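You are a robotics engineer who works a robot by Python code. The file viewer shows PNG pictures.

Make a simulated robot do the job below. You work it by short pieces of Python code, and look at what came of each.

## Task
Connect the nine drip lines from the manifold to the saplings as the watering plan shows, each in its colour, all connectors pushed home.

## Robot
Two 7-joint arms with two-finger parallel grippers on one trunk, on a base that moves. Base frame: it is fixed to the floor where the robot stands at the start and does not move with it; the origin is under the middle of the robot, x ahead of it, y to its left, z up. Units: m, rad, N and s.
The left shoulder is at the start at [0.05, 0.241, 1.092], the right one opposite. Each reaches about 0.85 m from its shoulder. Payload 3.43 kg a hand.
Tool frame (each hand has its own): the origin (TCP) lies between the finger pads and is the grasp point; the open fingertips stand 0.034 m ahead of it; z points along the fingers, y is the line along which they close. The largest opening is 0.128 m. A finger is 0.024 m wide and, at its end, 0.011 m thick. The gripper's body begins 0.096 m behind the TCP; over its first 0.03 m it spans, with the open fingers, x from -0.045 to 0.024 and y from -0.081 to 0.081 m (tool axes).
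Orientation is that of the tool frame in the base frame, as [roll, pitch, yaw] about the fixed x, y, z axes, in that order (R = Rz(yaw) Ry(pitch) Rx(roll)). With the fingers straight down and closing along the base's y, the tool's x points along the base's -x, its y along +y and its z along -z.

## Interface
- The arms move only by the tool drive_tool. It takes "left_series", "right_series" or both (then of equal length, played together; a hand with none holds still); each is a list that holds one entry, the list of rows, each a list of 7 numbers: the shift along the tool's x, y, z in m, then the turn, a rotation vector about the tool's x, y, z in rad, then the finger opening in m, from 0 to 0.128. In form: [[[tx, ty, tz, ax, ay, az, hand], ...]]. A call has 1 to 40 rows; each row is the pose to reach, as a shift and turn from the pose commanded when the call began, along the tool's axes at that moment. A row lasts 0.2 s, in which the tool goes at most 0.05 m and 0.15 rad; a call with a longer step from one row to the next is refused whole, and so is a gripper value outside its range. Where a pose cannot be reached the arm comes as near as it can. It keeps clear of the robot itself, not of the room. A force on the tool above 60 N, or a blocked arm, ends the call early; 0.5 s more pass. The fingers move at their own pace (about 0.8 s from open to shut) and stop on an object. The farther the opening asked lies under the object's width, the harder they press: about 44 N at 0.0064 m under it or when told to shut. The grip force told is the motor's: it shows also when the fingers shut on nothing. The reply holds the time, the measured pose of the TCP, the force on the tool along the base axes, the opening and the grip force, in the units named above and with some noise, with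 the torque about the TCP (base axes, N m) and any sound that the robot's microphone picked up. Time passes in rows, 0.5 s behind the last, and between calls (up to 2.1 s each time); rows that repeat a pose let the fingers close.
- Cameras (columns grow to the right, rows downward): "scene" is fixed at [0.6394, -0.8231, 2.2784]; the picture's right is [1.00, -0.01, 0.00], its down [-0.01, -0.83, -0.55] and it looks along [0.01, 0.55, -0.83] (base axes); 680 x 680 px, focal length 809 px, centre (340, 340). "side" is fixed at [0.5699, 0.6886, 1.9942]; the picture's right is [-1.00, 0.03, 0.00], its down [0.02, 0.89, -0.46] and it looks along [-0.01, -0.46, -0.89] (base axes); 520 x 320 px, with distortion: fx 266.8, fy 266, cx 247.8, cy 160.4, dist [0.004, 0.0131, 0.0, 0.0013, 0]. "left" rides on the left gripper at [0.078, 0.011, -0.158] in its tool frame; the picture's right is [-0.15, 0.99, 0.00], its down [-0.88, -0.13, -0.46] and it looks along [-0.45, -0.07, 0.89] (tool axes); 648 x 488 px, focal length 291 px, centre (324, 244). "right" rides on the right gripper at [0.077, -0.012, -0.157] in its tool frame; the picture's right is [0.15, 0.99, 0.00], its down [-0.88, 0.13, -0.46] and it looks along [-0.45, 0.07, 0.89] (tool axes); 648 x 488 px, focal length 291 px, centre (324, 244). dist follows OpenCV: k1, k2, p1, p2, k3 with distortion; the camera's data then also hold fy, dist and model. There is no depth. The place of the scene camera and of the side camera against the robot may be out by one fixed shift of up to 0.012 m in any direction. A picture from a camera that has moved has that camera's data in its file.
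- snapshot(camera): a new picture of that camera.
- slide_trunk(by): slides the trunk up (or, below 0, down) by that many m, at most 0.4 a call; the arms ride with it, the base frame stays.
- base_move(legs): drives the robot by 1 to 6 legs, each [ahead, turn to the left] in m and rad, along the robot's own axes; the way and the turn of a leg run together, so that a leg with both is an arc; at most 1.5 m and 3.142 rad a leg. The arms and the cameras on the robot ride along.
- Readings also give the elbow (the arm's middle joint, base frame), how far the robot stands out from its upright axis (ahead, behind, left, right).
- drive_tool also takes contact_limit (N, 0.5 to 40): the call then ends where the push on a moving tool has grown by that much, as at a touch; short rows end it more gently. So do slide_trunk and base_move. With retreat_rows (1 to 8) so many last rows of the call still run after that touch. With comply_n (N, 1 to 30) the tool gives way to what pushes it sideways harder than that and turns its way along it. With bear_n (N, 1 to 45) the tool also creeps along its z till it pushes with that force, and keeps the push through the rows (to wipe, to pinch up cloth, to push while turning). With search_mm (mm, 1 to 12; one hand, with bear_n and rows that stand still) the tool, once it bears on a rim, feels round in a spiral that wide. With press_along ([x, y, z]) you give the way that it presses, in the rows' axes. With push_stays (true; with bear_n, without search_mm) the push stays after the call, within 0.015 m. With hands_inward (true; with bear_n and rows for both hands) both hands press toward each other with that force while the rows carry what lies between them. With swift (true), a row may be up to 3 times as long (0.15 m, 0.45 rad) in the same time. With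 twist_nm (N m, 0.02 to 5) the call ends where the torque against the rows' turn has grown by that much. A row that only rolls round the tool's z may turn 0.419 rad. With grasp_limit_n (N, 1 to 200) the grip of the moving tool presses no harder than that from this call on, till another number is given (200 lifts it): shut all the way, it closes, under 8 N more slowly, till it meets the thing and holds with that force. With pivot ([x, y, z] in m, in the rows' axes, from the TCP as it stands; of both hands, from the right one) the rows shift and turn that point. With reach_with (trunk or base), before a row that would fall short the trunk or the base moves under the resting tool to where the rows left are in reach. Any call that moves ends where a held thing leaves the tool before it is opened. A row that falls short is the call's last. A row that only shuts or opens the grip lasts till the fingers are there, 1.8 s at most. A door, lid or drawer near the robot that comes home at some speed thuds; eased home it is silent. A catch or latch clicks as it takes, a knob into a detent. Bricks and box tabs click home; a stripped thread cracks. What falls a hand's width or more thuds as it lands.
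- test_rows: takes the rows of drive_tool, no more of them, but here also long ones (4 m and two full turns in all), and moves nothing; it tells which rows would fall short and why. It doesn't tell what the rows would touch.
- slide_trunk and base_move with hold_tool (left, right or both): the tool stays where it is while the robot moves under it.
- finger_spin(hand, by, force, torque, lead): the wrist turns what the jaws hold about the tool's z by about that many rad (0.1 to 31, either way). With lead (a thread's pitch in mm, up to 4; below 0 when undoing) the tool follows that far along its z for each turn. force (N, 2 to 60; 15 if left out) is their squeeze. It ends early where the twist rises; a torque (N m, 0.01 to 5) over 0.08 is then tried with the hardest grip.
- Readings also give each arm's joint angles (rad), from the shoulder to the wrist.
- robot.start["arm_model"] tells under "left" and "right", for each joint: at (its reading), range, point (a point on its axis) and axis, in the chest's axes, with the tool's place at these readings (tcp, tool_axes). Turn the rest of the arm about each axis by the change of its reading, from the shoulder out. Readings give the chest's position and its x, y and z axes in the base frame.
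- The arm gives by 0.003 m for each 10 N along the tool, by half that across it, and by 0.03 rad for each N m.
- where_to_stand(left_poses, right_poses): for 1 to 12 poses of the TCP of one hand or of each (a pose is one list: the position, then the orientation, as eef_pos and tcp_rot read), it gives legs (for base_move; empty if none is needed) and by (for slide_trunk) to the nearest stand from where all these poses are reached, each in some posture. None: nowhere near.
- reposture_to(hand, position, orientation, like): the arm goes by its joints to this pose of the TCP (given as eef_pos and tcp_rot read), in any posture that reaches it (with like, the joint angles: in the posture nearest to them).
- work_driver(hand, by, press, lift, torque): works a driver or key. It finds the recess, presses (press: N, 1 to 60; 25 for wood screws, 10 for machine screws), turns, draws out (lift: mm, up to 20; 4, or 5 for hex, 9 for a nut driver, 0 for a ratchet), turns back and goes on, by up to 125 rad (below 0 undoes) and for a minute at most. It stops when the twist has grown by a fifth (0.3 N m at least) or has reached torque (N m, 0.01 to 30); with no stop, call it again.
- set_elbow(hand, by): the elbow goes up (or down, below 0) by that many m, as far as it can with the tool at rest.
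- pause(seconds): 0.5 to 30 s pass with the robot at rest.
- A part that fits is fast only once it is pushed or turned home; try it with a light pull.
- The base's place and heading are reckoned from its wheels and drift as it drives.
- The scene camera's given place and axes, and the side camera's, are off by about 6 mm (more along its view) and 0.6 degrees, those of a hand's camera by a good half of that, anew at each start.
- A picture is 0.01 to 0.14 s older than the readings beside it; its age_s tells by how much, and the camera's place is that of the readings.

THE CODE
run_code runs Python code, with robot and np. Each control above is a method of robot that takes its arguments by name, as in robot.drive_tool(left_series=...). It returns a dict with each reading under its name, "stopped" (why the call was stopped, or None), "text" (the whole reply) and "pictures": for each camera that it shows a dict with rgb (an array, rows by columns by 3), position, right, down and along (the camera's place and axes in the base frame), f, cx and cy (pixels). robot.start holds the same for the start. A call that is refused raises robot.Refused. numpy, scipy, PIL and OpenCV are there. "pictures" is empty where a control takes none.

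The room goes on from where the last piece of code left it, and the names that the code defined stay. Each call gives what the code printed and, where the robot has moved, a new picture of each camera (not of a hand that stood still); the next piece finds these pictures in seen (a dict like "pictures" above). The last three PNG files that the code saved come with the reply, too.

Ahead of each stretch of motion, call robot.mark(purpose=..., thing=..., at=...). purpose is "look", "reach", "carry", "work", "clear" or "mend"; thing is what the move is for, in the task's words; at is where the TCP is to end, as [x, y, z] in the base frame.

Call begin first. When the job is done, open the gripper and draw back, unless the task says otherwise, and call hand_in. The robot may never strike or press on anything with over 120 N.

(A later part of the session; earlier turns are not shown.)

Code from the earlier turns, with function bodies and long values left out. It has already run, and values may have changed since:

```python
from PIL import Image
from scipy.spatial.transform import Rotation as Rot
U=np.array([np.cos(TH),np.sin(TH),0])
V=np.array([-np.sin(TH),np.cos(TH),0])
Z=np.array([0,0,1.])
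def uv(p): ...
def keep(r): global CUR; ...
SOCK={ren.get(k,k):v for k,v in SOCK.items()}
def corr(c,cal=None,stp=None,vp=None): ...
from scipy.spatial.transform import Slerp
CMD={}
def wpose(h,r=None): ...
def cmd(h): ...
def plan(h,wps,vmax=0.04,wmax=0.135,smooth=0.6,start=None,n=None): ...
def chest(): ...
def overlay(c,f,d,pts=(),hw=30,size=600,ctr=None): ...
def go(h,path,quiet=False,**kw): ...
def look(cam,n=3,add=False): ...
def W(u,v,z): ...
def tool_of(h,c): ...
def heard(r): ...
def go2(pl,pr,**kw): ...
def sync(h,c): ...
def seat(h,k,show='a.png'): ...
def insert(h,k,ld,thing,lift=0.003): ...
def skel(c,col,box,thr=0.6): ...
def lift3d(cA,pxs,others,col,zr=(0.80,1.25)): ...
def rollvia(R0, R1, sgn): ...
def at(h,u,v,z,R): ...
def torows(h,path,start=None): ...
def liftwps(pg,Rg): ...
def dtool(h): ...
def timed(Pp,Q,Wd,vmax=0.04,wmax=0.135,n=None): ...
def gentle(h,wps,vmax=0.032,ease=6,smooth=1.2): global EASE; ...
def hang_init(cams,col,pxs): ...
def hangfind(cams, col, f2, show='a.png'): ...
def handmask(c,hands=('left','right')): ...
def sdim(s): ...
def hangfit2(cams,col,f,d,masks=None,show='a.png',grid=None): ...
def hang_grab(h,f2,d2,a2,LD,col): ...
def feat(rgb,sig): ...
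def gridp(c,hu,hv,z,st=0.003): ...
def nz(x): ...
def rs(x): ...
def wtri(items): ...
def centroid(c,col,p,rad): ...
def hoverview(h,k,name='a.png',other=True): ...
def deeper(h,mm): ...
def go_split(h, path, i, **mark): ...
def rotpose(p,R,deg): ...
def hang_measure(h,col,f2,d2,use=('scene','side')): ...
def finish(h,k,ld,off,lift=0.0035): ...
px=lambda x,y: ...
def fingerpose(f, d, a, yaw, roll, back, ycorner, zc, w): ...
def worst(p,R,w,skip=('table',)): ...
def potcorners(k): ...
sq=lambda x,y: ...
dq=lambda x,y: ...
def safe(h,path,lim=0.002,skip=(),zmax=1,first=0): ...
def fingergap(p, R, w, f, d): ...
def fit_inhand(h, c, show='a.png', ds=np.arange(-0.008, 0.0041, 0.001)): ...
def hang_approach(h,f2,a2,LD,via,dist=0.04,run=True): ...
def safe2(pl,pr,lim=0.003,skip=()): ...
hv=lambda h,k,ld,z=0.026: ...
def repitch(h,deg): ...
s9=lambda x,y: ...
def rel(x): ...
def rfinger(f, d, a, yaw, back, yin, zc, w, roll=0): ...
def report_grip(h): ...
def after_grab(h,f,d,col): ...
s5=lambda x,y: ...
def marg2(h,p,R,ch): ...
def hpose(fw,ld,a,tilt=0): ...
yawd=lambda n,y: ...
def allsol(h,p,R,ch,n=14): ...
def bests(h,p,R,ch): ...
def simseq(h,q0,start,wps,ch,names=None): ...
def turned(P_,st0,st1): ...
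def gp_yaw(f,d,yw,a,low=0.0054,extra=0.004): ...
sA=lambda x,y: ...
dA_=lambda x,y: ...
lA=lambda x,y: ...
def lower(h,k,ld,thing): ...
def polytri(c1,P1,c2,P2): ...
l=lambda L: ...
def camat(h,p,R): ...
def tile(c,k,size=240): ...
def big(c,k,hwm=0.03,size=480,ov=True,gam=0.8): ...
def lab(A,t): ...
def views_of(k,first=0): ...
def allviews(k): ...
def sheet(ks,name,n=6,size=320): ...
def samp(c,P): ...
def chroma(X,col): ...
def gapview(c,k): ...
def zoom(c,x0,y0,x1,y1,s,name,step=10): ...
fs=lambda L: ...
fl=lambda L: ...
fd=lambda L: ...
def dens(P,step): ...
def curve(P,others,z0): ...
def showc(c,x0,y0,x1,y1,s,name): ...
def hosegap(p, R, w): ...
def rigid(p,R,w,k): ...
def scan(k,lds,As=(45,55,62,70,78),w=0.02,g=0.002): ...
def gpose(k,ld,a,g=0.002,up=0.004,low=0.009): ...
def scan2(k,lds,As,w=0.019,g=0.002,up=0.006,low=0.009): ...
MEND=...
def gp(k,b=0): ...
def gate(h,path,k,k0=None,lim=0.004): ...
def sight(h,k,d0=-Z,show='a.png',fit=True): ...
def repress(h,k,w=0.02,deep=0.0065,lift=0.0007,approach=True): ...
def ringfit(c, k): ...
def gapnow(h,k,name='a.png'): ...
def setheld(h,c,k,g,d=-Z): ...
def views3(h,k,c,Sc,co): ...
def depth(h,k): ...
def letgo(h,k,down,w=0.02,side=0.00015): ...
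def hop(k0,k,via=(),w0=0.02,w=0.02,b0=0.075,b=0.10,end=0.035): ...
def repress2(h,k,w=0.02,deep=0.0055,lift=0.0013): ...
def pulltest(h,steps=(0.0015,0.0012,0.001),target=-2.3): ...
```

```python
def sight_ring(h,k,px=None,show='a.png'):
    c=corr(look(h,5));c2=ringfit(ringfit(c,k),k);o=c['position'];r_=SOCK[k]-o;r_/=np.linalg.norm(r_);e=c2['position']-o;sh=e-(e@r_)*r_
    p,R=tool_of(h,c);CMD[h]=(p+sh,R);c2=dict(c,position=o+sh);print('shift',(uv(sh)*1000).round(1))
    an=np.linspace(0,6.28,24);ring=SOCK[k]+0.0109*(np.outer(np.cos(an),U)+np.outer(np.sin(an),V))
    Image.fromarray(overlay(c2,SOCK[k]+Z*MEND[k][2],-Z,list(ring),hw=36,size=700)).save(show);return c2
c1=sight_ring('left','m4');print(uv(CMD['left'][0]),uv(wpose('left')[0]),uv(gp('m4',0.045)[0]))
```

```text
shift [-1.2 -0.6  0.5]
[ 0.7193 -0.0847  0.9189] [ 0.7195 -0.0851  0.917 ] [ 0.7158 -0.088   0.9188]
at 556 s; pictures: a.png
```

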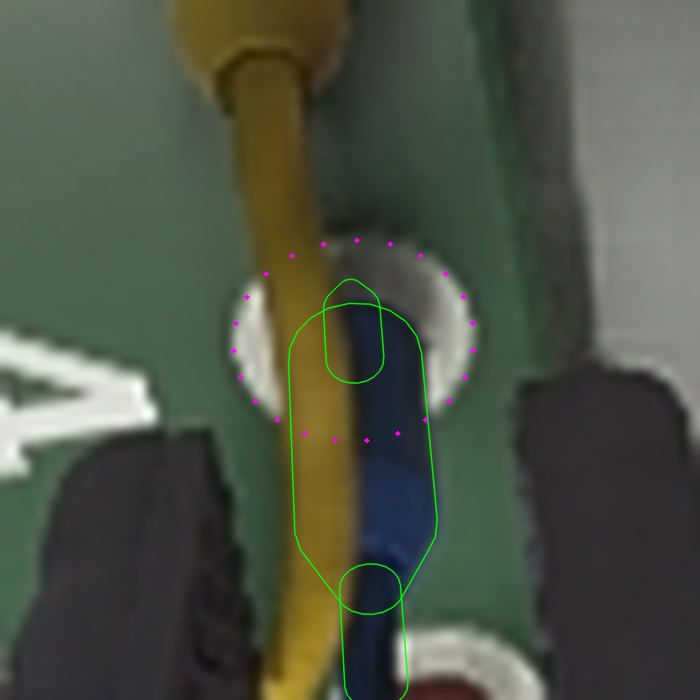

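```python
def repress3(h,k,w=0.019,deep=0.005,off=np.zeros(3)):
    g=MEND[k][2];p,R=gp(k);p=p+off;p0,R0=cmd(h);lat=(p-p0)-((p-p0)@R[:,2])*R[:,2]
    path=plan(h,[(p0+lat*0.9+(p-p0-lat)*0.3,R,w),(p,R,w)],vmax=0.013)
    if not gate(h,path,k): return
    r=go(h,path+[(p,R,0)],contact_limit=8);z0=wpose(h)[0][2]
    if r['stopped'] or not 0.009<r[h+'_gripper_width']<0.013: print('CHECK');return
    F=np.array(r[h+'_contact_force']);p=p+F*[1,1,0]*0.0003
    D=g+deep;zs=list(-np.linspace(0,D,int(np.ceil(D/0.0028))+1)[1:])+[-D]*2
    robot.mark(purpose='work',thing='press the connector home at '+(('outlet '+k[1]) if k[1:].isdigit() else 'the '+k),at=(p-Z*g).tolist())
    r=go(h,[(p+Z*z,R,0) for z in zs],contact_limit=30);F=uv(np.array(r.get(h+'_mean force',r[h+'_contact_force'])))
    print('mean F',F.round(1),'sank %.1f'%((z0-wpose(h)[0][2])*1000));return F
F=repress3('left','m4')
if F is not None and F[2]>9:
    letgo('left','m4',-min(0.004,(F[2]-3)*0.0003),w=0.019)
c=gapnow('left','m4')
```

```text
hose gap -0.002 y3 at row 1
[[ 0.    1.62  0.72 -1.82  1.44  1.86 -1.14 -0.78  0.    0.14]
 [ 2.    1.52  0.71 -1.74  1.42  1.78 -1.13 -0.76  0.    0.12]
 [ 4.    1.45  0.69 -1.67  1.41  1.72 -1.14 -0.75  0.    0.11]] maxerr 0.0 minclear 0.111
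5 rows; least clearance 0.007 plug_m3 at row 0
left t 559.4 uvz [ 0.7151 -0.105   0.8742] err [-0.2 -3.1 -1.8] 0.009 F [ 0.3 -0.1  0.2] w 0.0115 gf 43.9 q [ 1.58  0.68 -1.88  1.43  1.84 -1.03 -0.76] cz 1.1915 []
left t 560.6 uvz [ 0.7152 -0.1049  0.8726] err [-0.3 -3.   4. ] 0.008 F [-0.9  1.8  9.4] w 0.0115 gf 43.9 q [ 1.57  0.67 -1.87  1.42  1.84 -1.03 -0.77] cz 1.1923 []
mean F [-1.4  1.9  9. ] sank 1.6
gap None
at 561 s; pictures: scene, left, side, a.png
```

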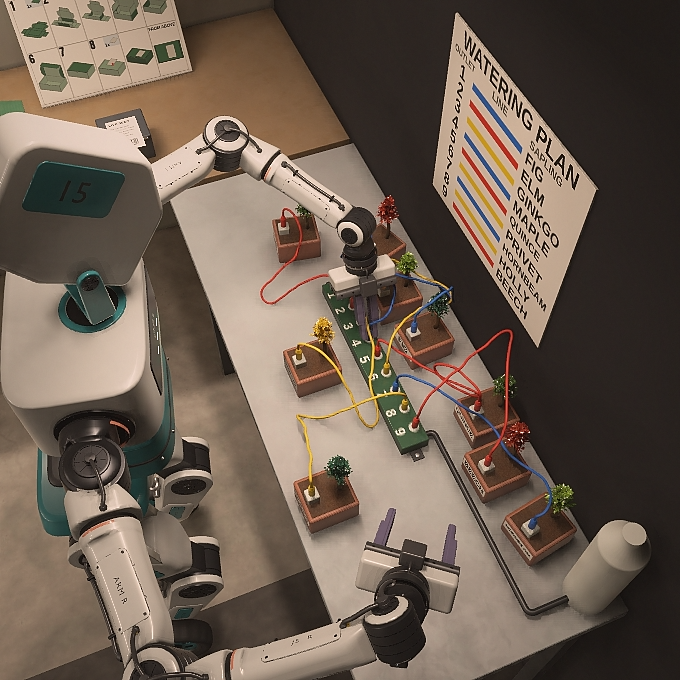

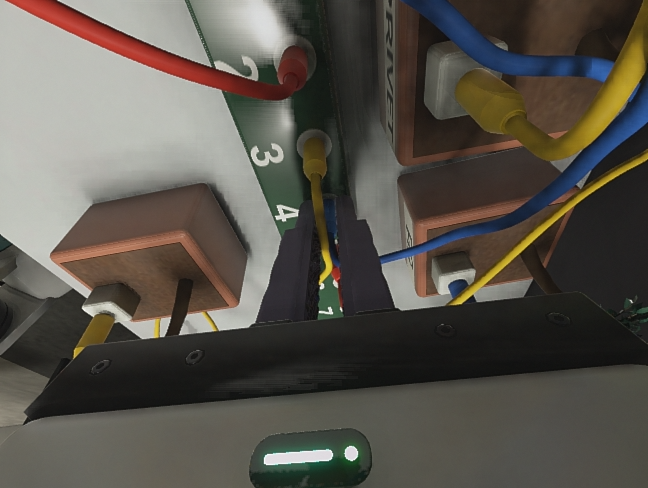

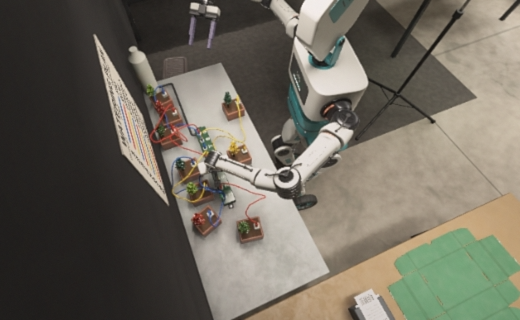

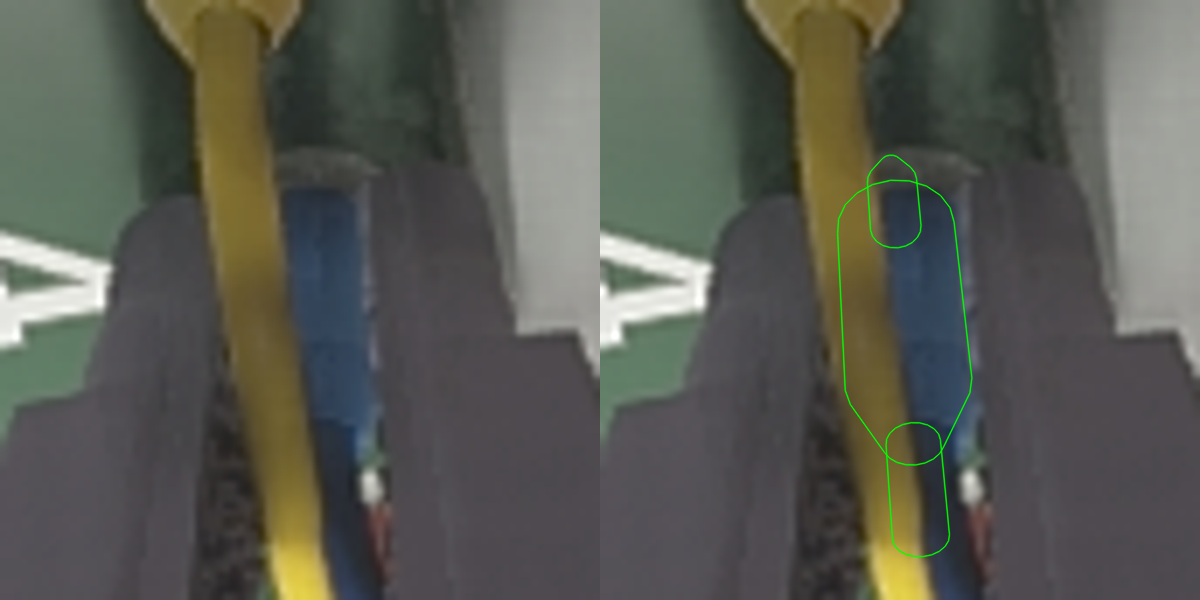

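```python
def pressmore(h,d=0.0028):
    z0=wpose(h)[0][2];p,R=cmd(h);r=go(h,[(p-Z*d,R,0)]*3,contact_limit=20);F=uv(np.array(r.get(h+'_mean force',r[h+'_contact_force'])));s=(z0-wpose(h)[0][2])*1000;print(F.round(1),'sank %.1f'%s);return F,s
F,s_=pressmore('left')
if F[2]>12 and letgo('left','m4',-0.004,w=0.019):
    c=gapnow('left','m4','b.png')
    p,R=cmd('left')
    pa=plan('left',[(p-R[:,2]*0.06,R,0.019),(*gp('m5',0.08),0.018),(*gp('m5',0.045),0.018)],vmax=0.028,smooth=0.45)
    for p,R,w in pa: print(uv(p).round(3),'%.3f %s'%hosegap(p,R,w),'%.3f %s'%rigid(p,R,w,'m4'))
    print(gate('left',pa,'m5','m4'))
    scan2('m5',(66,72,78),(70,73,76),up=0.007,w=0.018)
```

```text
left t 561.4 uvz [ 0.7152 -0.1049  0.8726] err [-0.3 -3.   6.8] 0.008 F [-1.6  3.9 13.3] w 0.0115 gf 43.8 q [ 1.57  0.67 -1.87  1.42  1.84 -1.03 -0.77] cz 1.1922 []
[-1.9  3.9 13.3] sank 0.0
left t 562.4 uvz [ 0.7161 -0.1066  0.8699] err [ 1.  -5.2  0.1] 0.005 F [-0.  -0.4  0.8] w 0.0184 gf 0.0 q [ 1.56  0.66 -1.87  1.41  1.84 -1.03 -0.76] cz 1.1908 []
gap None
[ 0.715 -0.098  0.88 ] 0.000 y3 0.010 plug_m3
[ 0.716 -0.092  0.902] -0.000 y3 0.010 plug_m3
[ 0.717 -0.091  0.924] -0.001 b4 0.014 plug_m3
[ 0.721 -0.105  0.939] 0.006 b4 0.029 plug_m3
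[ 0.724 -0.124  0.942] 0.014 b4 0.023 plug_m5
[ 0.723 -0.134  0.926] 0.011 y3 0.008 plug_m5
[ 0.723 -0.136  0.918] 0.005 r5 0.004 plug_m5
hose gap -0.001 b4 at row 2
[[ 0.    1.55  0.7  -1.81  1.43  1.81 -1.08 -0.76  0.    0.11]
 [ 3.    1.57  0.67 -1.65  1.37  1.82 -1.29 -0.89  0.    0.14]
 [ 6.    1.49  0.55 -1.58  1.25  1.77 -1.34 -1.02  0.    0.13]] maxerr 0.0 minclear 0.114
7 rows; least clearance 0.010 plug_m3 at row 1
True
m5 66  | 70:  -5 y3   4 plug_m4 | 73:  -5 y3   6 plug_m4 | 76:  -5 y3   9 plug_m4
m5 72  | 70:  -6 y3   5 plug_m4 | 73:  -5 y3   8 plug_m4 | 76:  -4 y3   9 tree_gink
m5 78  | 70:  -5 y3   6 plug_m4 | 73:  -4 y3   7 tree_gink | 76:  -4 y3   3 tree_gink
at 562 s; pictures: scene, left, side, b.png
```

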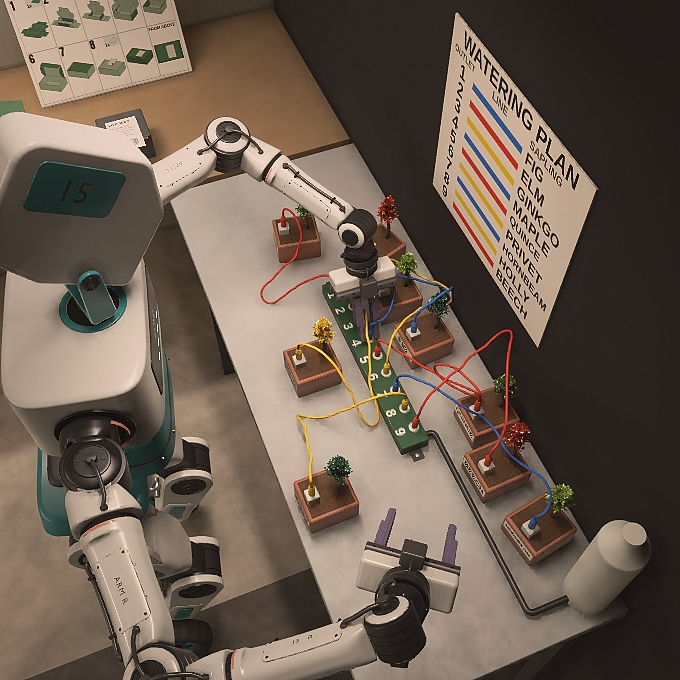

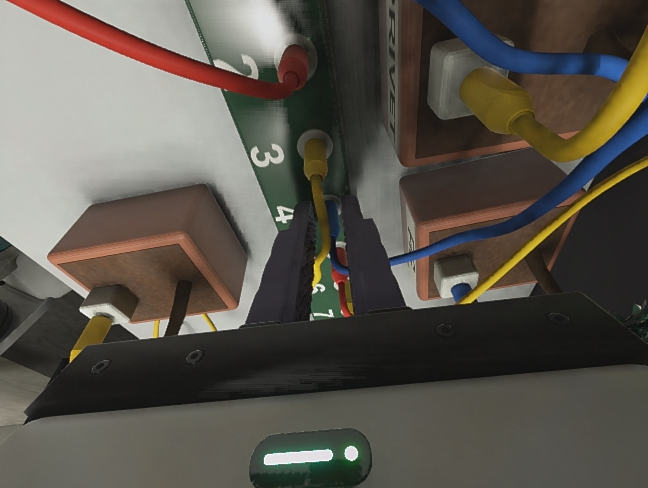

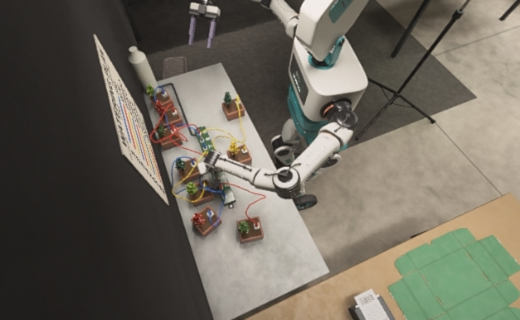

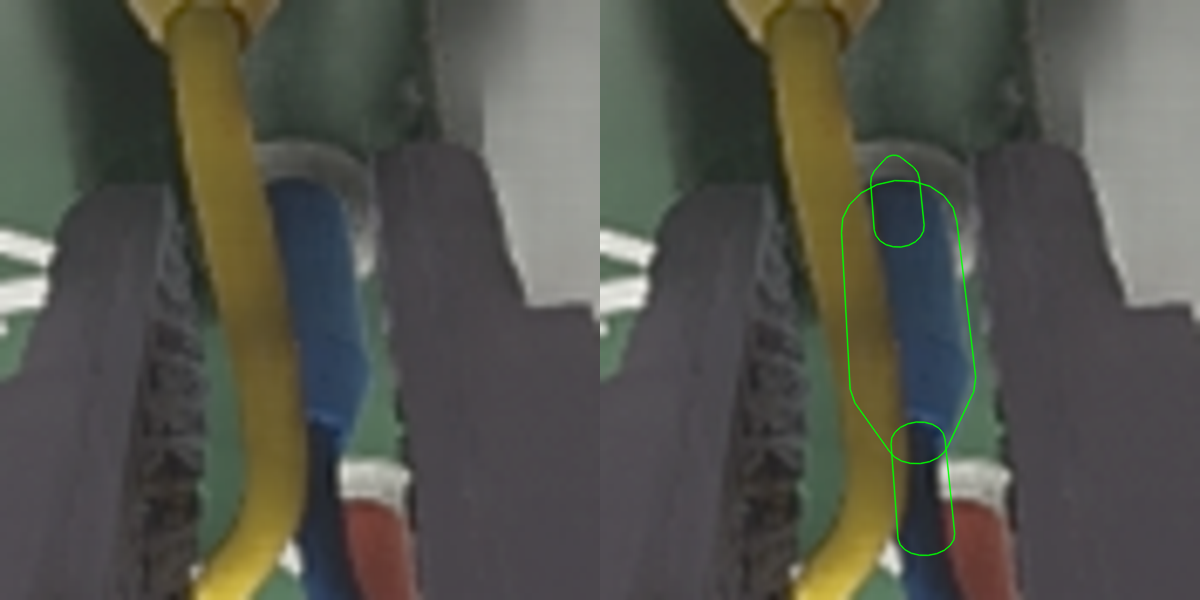

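```python
p,R=cmd('left');MEND['m5']=(72,74,0.0015,0.007)
pa=plan('left',[(p-R[:,2]*0.075,R,0.019),(*gp('m5',0.09),0.018),(*gp('m5',0.045),0.018)],vmax=0.028,smooth=0.4)
for p,R,w in pa: print(uv(p).round(3),'%.3f %s'%hosegap(p,R,w),'%.3f %s'%rigid(p,R,w,'m4'))
if gate('left',pa,'m5','m4'):
    robot.mark(purpose='mend',thing='red drip line connector at outlet 5, not fully home',at=gp('m5')[0].tolist())
    r=go('left',pa)
    c1=sight_ring('left','m5');print(uv(CMD['left'][0]),uv(wpose('left')[0]),uv(gp('m5',0.045)[0]))
    for k in('m4','m5','m6'): print(k,gapview(ringfit(c1,k),k))
```

```text
[ 0.715 -0.097  0.882] 0.000 y3 0.009 plug_m3
[ 0.716 -0.089  0.909] 0.000 y3 0.010 plug_m3
[ 0.717 -0.085  0.936] 0.012 b4 0.013 plug_m3
[ 0.722 -0.104  0.952] 0.018 b4 0.035 plug_m3
[ 0.725 -0.127  0.949] 0.018 y6 0.027 plug_m5
[ 0.723 -0.135  0.928] 0.012 r5 0.008 plug_m5
[ 0.722 -0.138  0.918] 0.004 r5 0.004 plug_m5
hose gap 0.000 y3 at row 1
[[ 0.    1.55  0.7  -1.81  1.43  1.81 -1.08 -0.76  0.    0.12]
 [ 3.    1.59  0.67 -1.65  1.37  1.83 -1.32 -0.89  0.    0.14]
 [ 6.    1.49  0.54 -1.59  1.25  1.76 -1.34 -1.01  0.    0.13]] maxerr 0.0 minclear 0.116
7 rows; least clearance 0.009 plug_m3 at row 0
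left t 564.2 uvz [ 0.7228 -0.1404  0.9195] err [ 0.4 -2.7  1.1] 0.002 F [0.3 0.7 0. ] w 0.0184 gf 0.1 q [ 1.62  0.52 -1.8   1.25  1.92 -1.23 -1.04] cz 1.1912 []
shift [ 0.2 -0.6  0.3]
[ 0.7222 -0.1409  0.92  ] [ 0.7228 -0.1404  0.9195] [ 0.7225 -0.1377  0.9184]
m4 None
m5 None
m6 None
at 564 s; pictures: scene, left, side, a.png
```

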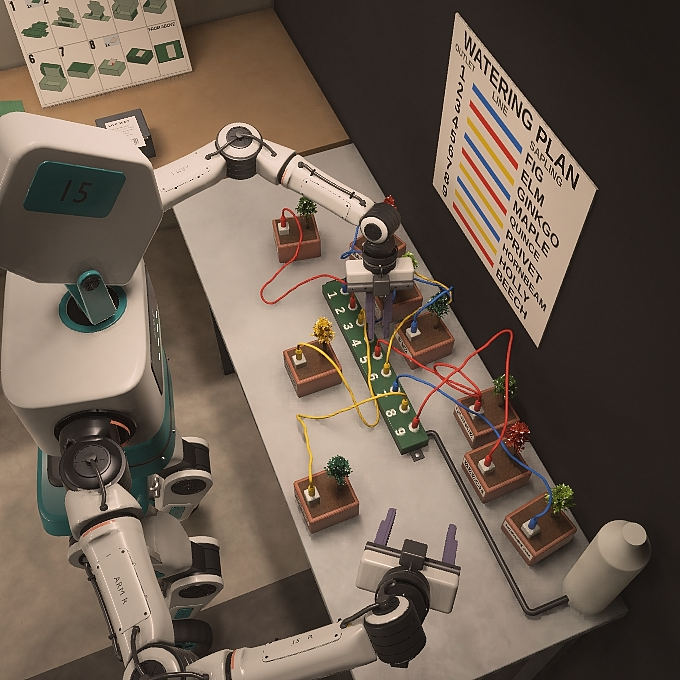

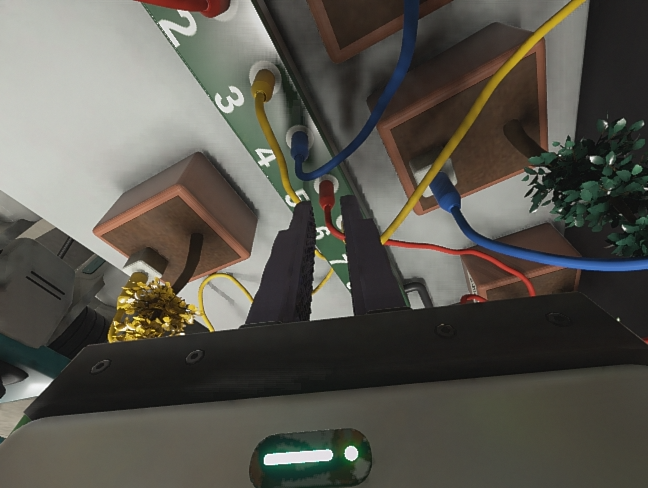

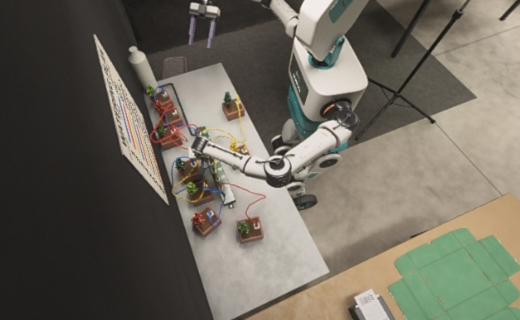

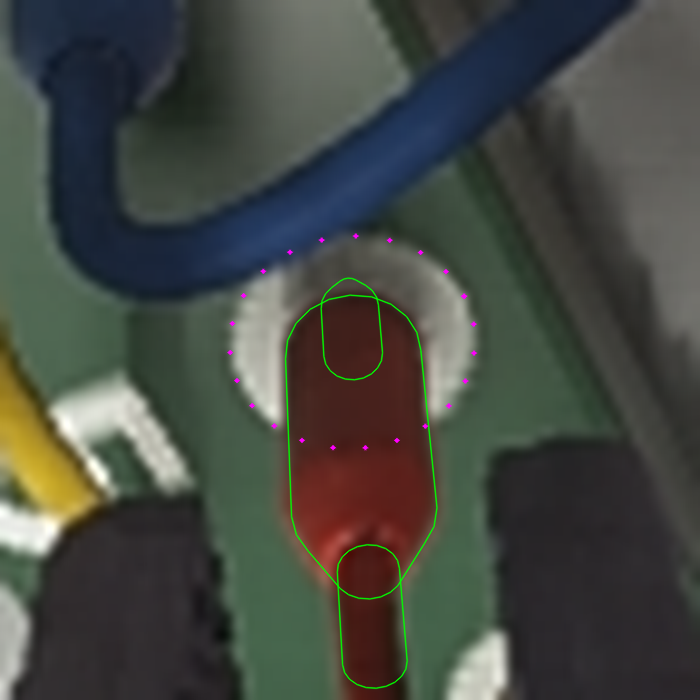

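```python
F=repress3('left','m5',w=0.018,deep=0.007)
if F is not None and F[2]>11:
    letgo('left','m5',-0.004,w=0.018)
c=gapnow('left','m5')
```

```text
hose gap -0.006 y3 at row 4
[[ 0.    1.58  0.52 -1.76  1.25  1.88 -1.25 -1.02  0.    0.13]
 [ 2.    1.5   0.51 -1.69  1.23  1.8  -1.24 -1.02  0.    0.12]
 [ 4.    1.44  0.5  -1.64  1.22  1.75 -1.25 -1.02  0.    0.11]] maxerr 0.0 minclear 0.108
5 rows; least clearance 0.008 plug_m4 at row 4
left t 567.1 uvz [ 0.7197 -0.1495  0.8728] err [ 1.   0.  -2.3] 0.007 F [ 1.5 -0.7 -0.3] w 0.0115 gf 44.2 q [ 1.52  0.49 -1.81  1.22  1.87 -1.15 -1.05] cz 1.1987 []
left t 568.5 uvz [ 0.7202 -0.1492  0.8727] err [1.1 0.5 6.1] 0.007 F [ 0.2  1.7 14.3] w 0.0115 gf 44.3 q [ 1.51  0.48 -1.81  1.21  1.87 -1.15 -1.05] cz 1.1971 []
mean F [-0.4  1.4 14.6] sank 0.1
left t 569.6 uvz [ 0.7173 -0.1489  0.8683] err [-1.7  0.6 -2.3] 0.008 F [-0.2  1.1  0.3] w 0.0184 gf 0.0 q [ 1.51  0.49 -1.81  1.22  1.86 -1.14 -1.05] cz 1.1981 []
gap None
at 570 s; pictures: scene, left, side, a.png
```

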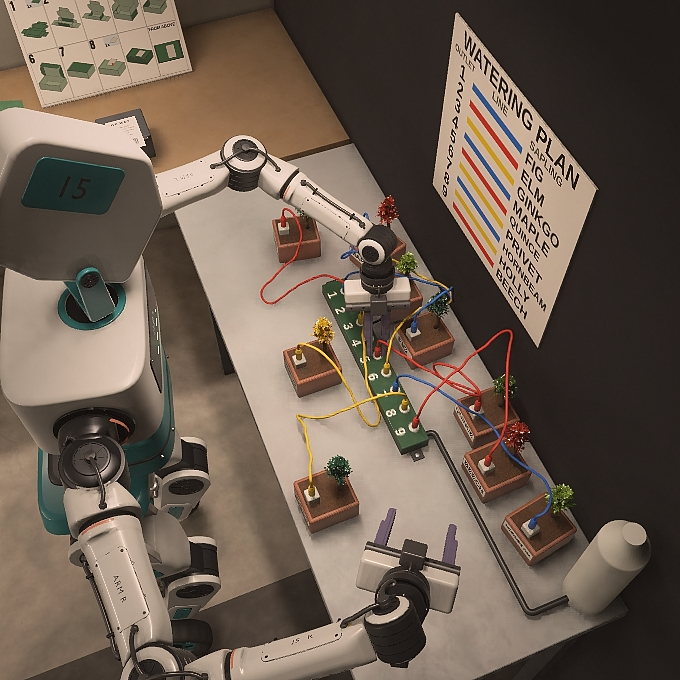

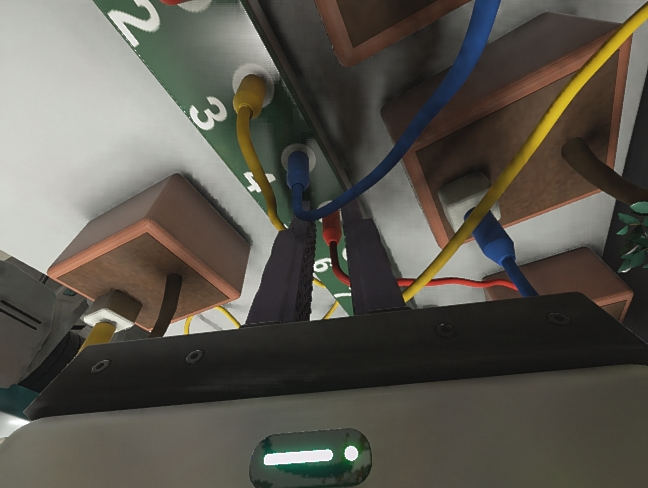

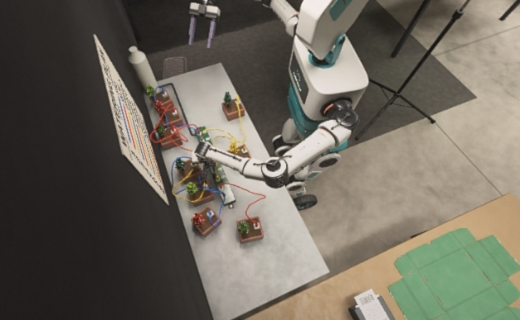

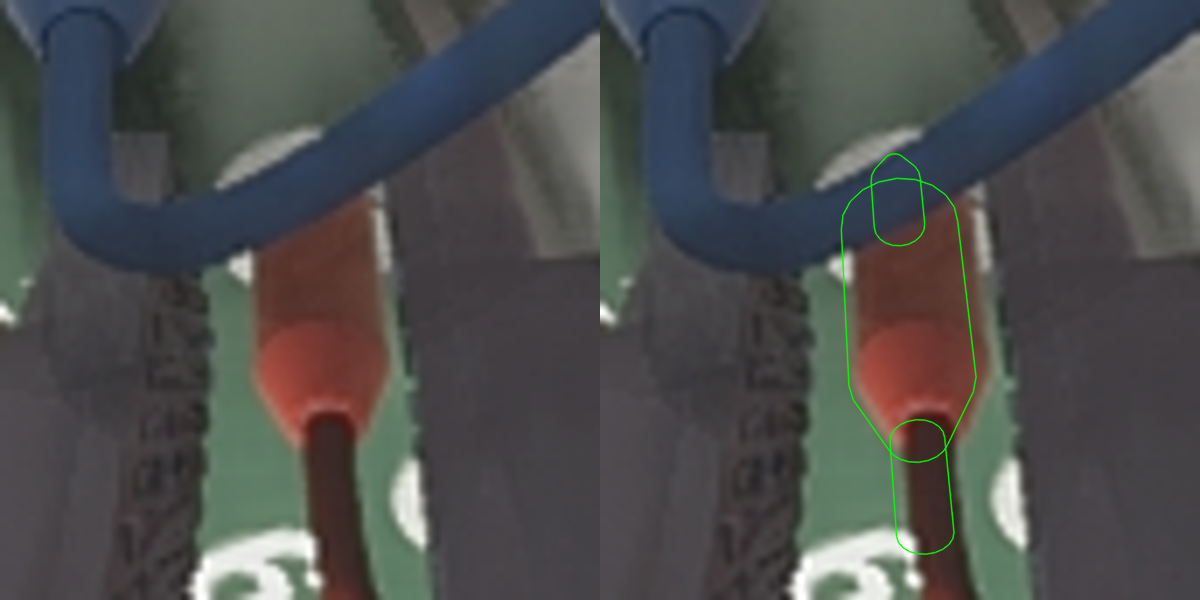

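```python
ql=np.array(CUR['left_joint angles'])
for ld,a in((100,55),(110,55),(110,62),(120,55),(120,62),(110,48)):
    MEND['ginkgo']=(ld,a,0.0018,0.005);p,R=gp('ginkgo')
    print(ld,a,'%.3f %s'%hosegap(p,R,0.02),'%.3f %s'%rigid(p,R,0.02,'ginkgo'))
    simseq('left',ql,cmd('left'),[[gp('m5',0.1),gp('ginkgo',0.09),gp('ginkgo')]],chest())
    print('    reach', robot.test_rows(left_series=[torows('left',[(*gp('m5',0.1),0.02),(*gp('ginkgo',0.09),0.02),(*gp('ginkgo'),0.02)])])['text'][:150].strip())
```

```text
100 55 0.006 y3 0.014 tree_ginkgo
   0 [ 1.28  1.14 -1.57  2.28  1.35 -0.84 -0.07] err 0.000 clr 0.105 marg 0.19 j4
    reach every row is in reach
110 55 0.006 y3 0.017 tree_ginkgo
   0 [ 1.28  1.14 -1.6   2.36  1.12 -0.86  0.28] err 0.000 clr 0.081 marg 0.08 j4
    reach every row is in reach
110 62 0.005 y3 0.015 tree_ginkgo
   0 [ 1.37  1.04 -1.62  2.32  1.2  -1.01  0.32] err 0.000 clr 0.089 marg 0.13 j4
    reach every row is in reach
120 55 0.005 y3 0.021 tree_ginkgo
   0 [ 1.26  1.11 -1.6   2.44  0.91 -0.95  0.62] err 0.011 clr 0.075 marg 0.03 j4
    reach left hand would fall short: row 2, 3 (row 2: joint 4 at its end (1 is at the shoulder); short by 0.019 m and 0.07 rad; another posture of the arm reac
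120 62 0.005 y3 0.019 tree_ginkgo
   0 [ 1.37  1.01 -1.63  2.38  1.05 -1.08  0.61] err 0.000 clr 0.079 marg 0.05 j4
    reach left hand would fall short: row 2 (row 2: joint 4 at its end (1 is at the shoulder); short by 0.004 m and 0.017 rad; another posture of the arm reache
110 48 0.006 y3 0.019 tree_ginkgo
   0 [ 1.17  1.23 -1.57  2.38  1.04 -0.69  0.24] err 0.000 clr 0.078 marg 0.06 j4
    reach every row is in reach
at 570 s; pictures: scene, side
```

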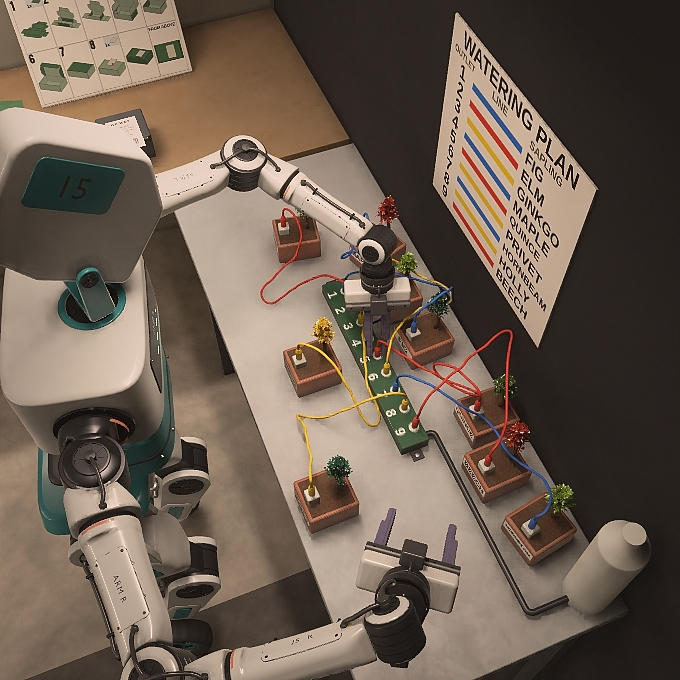

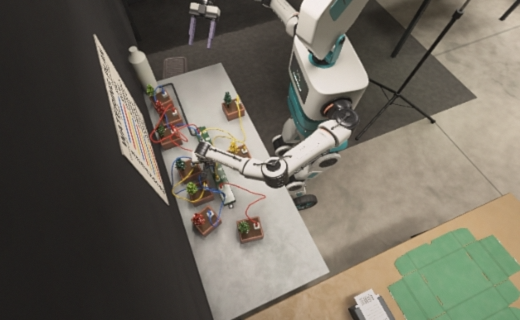

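```python
MEND['ginkgo']=(105,57,0.0018,0.005)
p,R=cmd('left');pe,Re=gp('ginkgo',0.085);Rm=Slerp([0,1],Rot.from_matrix([R,Re]))([0.3,0.75]).as_matrix()
pa=plan('left',[(p-R[:,2]*0.085,R,0.018),(W(0.685,-0.06,0.99),Rm[0],0.02),(W(0.59,-0.045,0.995),Rm[1],0.021),(pe,Re,0.021),(*gp('ginkgo',0.033),0.021)],vmax=0.032,smooth=0.5)
for p,R,w in pa: print(uv(p).round(3),'%.3f %s'%hosegap(p,R,w),'%.3f %s'%rigid(p,R,w,'m5'))
if gate('left',pa,'ginkgo','m5'):
    robot.mark(purpose='mend',thing='yellow drip line connector at the ginkgo, not fully home',at=gp('ginkgo')[0].tolist())
    r=go('left',pa)
    c1=sight('left','ginkgo');print(uv(CMD['left'][0]),uv(wpose('left')[0]),uv(gp('ginkgo',0.033)[0]))
```

```text
[ 0.72  -0.146  0.884] -0.002 y3 0.006 plug_m4
[ 0.722 -0.138  0.913] 0.001 y3 0.006 plug_m4
[ 0.722 -0.126  0.941] 0.015 b4 0.010 plug_m4
[ 0.713 -0.106  0.963] 0.030 b4 0.031 plug_m4
[ 0.698 -0.083  0.977] 0.051 y3 0.047 plug_m3
[ 0.677 -0.064  0.987] 0.065 y3 0.045 tree_ginkgo
[ 0.648 -0.055  0.992] 0.073 r2 0.036 tree_ginkgo
[ 0.618 -0.05   0.993] 0.084 y3 0.034 tree_ginkgo
[ 0.588 -0.051  0.994] 0.071 y3 0.034 tree_ginkgo
[ 0.559 -0.062  0.993] 0.059 y3 0.030 tree_ginkgo
[ 0.54  -0.08   0.979] 0.041 y3 0.026 tree_ginkgo
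[ 0.54  -0.094  0.959] 0.023 y3 0.013 plug_ginkgo
[ 0.541 -0.1    0.95 ] 0.015 y3 0.009 plug_ginkgo
hose gap -0.002 y3 at row 0
[[ 0.    1.51  0.5  -1.76  1.23  1.84 -1.2  -1.04  0.    0.11]
 [ 6.    1.56  1.04 -1.52  1.84  1.81 -1.26 -0.66  0.    0.21]
 [12.    1.33  1.2  -1.52  2.36  1.36 -0.94  0.07  0.    0.09]] maxerr 0.0 minclear 0.093
13 rows; least clearance 0.006 plug_m4 at row 1
left t 572.6 uvz [ 0.5402 -0.0988  0.9481] err [-0.7  0.9 -2.1] 0.002 F [ 0.6 -0.2 -0.5] w 0.0203 gf 0.0 q [ 1.63  1.19 -1.85  2.36  1.38 -0.82  0.08] cz 1.1994 []
f [ 0.5456 -0.117   0.9013] d [ 0.0268  0.0371 -0.999 ] scale 0.932 err 0.077
shift [ 1.2  2.4 -2.9]
[ 0.5425 -0.0957  0.9462] [ 0.5402 -0.0988  0.9481] [ 0.5409 -0.0997  0.9502]
at 573 s; pictures: scene, left, side, a.png
```

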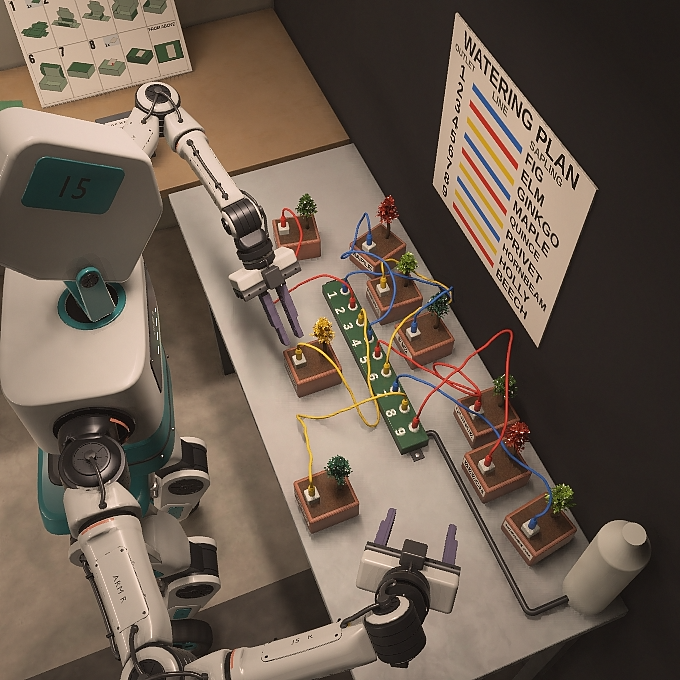

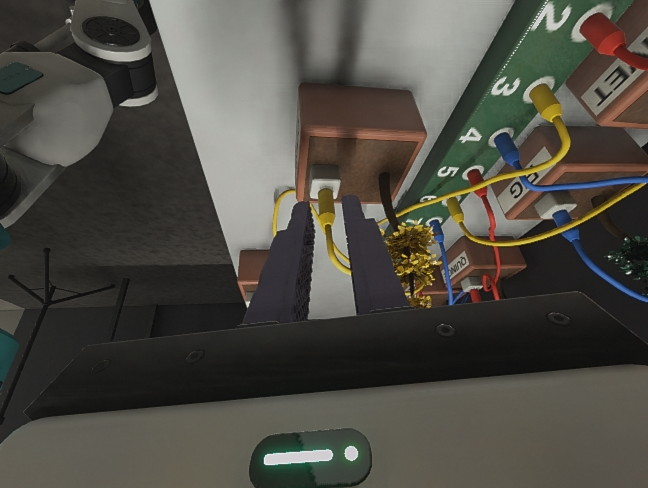

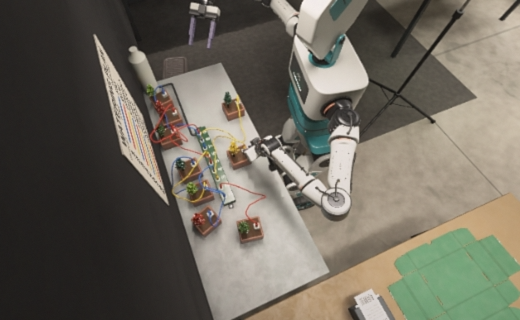

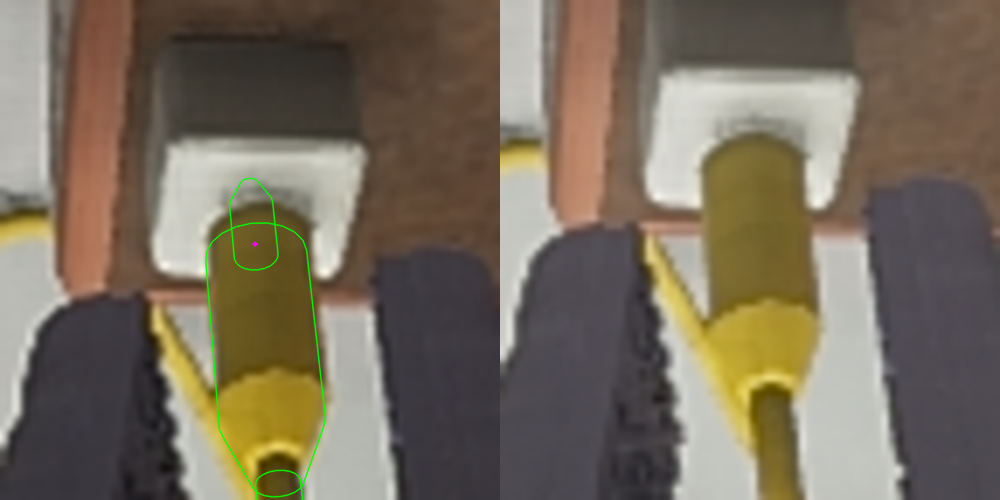

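```python
dist=np.linalg.norm(SOCK['ginkgo']-c1['position']);k_=dist/c1['f']/(500/72)
sh=c1['down']*21*k_-c1['right']*3*k_;c1=dict(c1,position=c1['position']+sh);p,R=CMD['left'];CMD['left']=(p+sh,R);print(uv(CMD['left'][0]),uv(wpose('left')[0]))
T=[overlay(c1,SOCK['ginkgo']+Z*0.0018,-Z,[SOCK['ginkgo']],hw=36,size=450)]
c0=corr(look('left',10))
for k in('m3','m4','m5','m6','m7'):
    cc=ringfit(c0,k);print(k,gapview(cc,k));T.append(lab(big(cc,k,hwm=0.035,ov=False,size=450,gam=0.7),k))
Image.fromarray(np.vstack([np.hstack(T[:3]),np.hstack(T[3:])])).save('a.png')
```

```text
[ 0.5421 -0.0971  0.9483] [ 0.5402 -0.0988  0.9481]
m3 (array([ 0.6,  0.4, -0.1]), np.float64(41.709198324697496), np.float64(0.01100000000000001))
m4 (array([ 0.2,  0.2, -0.1]), np.float64(38.717738672380385), np.float64(0.011200000000000012))
m5 (array([0.3, 0.5, 0.4]), np.float64(35.613138565759954), np.float64(0.011100000000000011))
m6 None
m7 None
at 573 s; pictures: a.png
```

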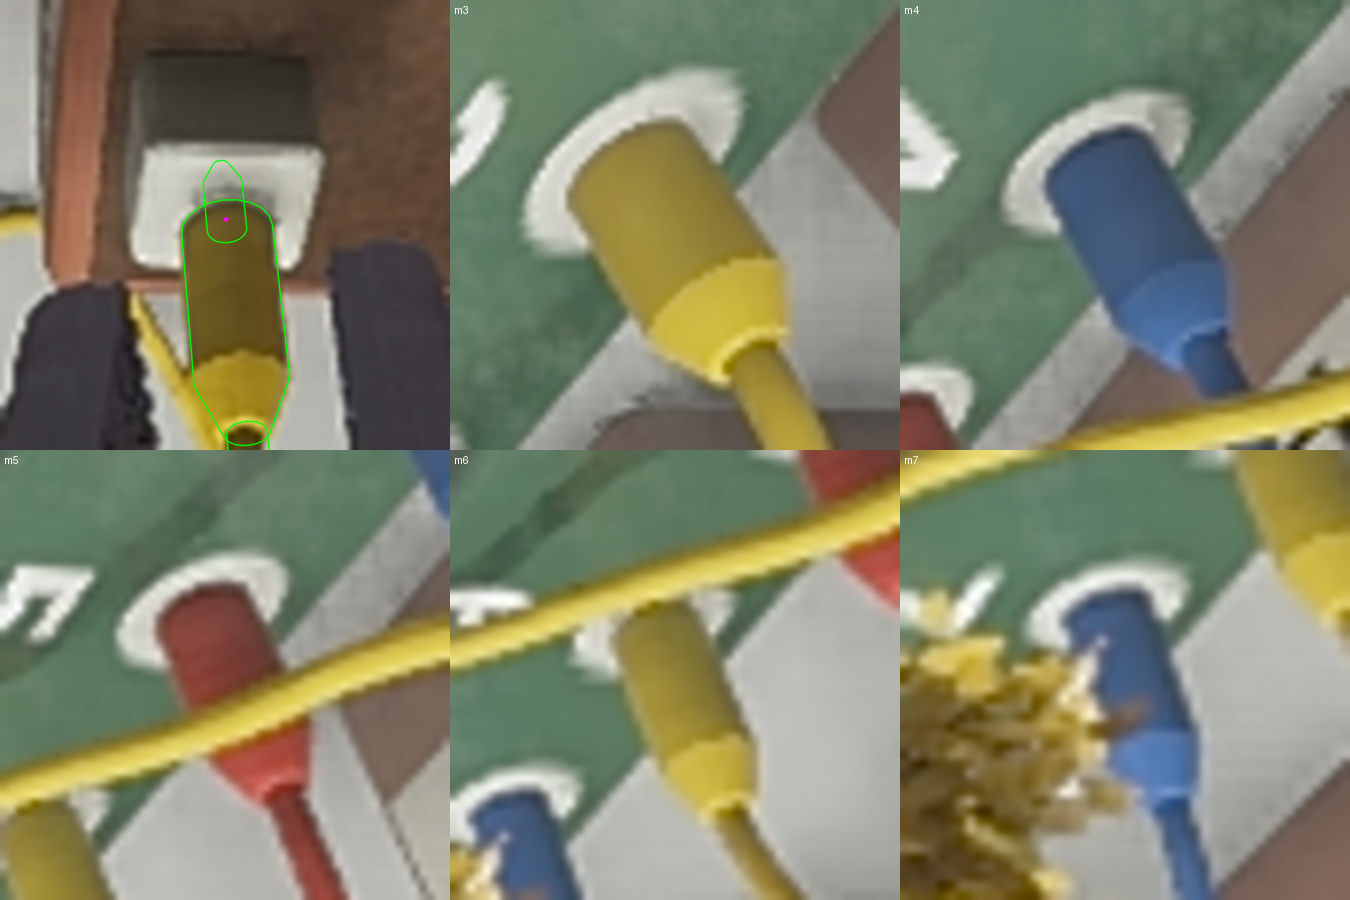

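```python
F=repress3('left','ginkgo',w=0.021,deep=0.0075)
if F is not None and F[2]>10:
    letgo('left','ginkgo',-0.005,w=0.021)
c=gapnow('left','ginkgo')
```

```text
hose gap 0.006 y3 at row 1
[[ 0.    1.58  1.18 -1.81  2.35  1.36 -0.83  0.09  0.    0.1 ]
 [ 1.    1.52  1.15 -1.78  2.33  1.31 -0.82  0.12  0.    0.1 ]
 [ 3.    1.43  1.11 -1.72  2.31  1.25 -0.84  0.15  0.    0.1 ]] maxerr 0.0 minclear 0.096
4 rows; least clearance 0.015 tree_ginkgo at row 3
left t 574.9 uvz [ 0.5445 -0.1176  0.9216] err [-1.  -0.5 -0.9] 0.006 F [-1.1  0.8  0.4] w 0.0117 gf 43.8 q [ 1.6   1.09 -1.91  2.31  1.26 -0.76  0.18] cz 1.1986 []
left t 576.2 uvz [ 0.5443 -0.1178  0.9191] err [-0.9 -1.   5.9] 0.018 F [-1.   1.9 13.4] w 0.0116 gf 44.2 q [ 1.58  1.1  -1.92  2.31  1.24 -0.74  0.17] cz 1.1985 []
mean F [-1.4  1.6 13.2] sank 2.5
left t 577.2 uvz [ 0.544  -0.1174  0.9172] err [-1.1 -0.8 -1. ] 0.005 F [-0.9  0.8 -0.2] w 0.0206 gf 0.1 q [ 1.58  1.09 -1.91  2.32  1.23 -0.75  0.2 ] cz 1.1975 []
gap (array([2.4, 2. , 1.5]), np.float64(37.07189669446536), None)
at 577 s; pictures: scene, left, side, a.png
```

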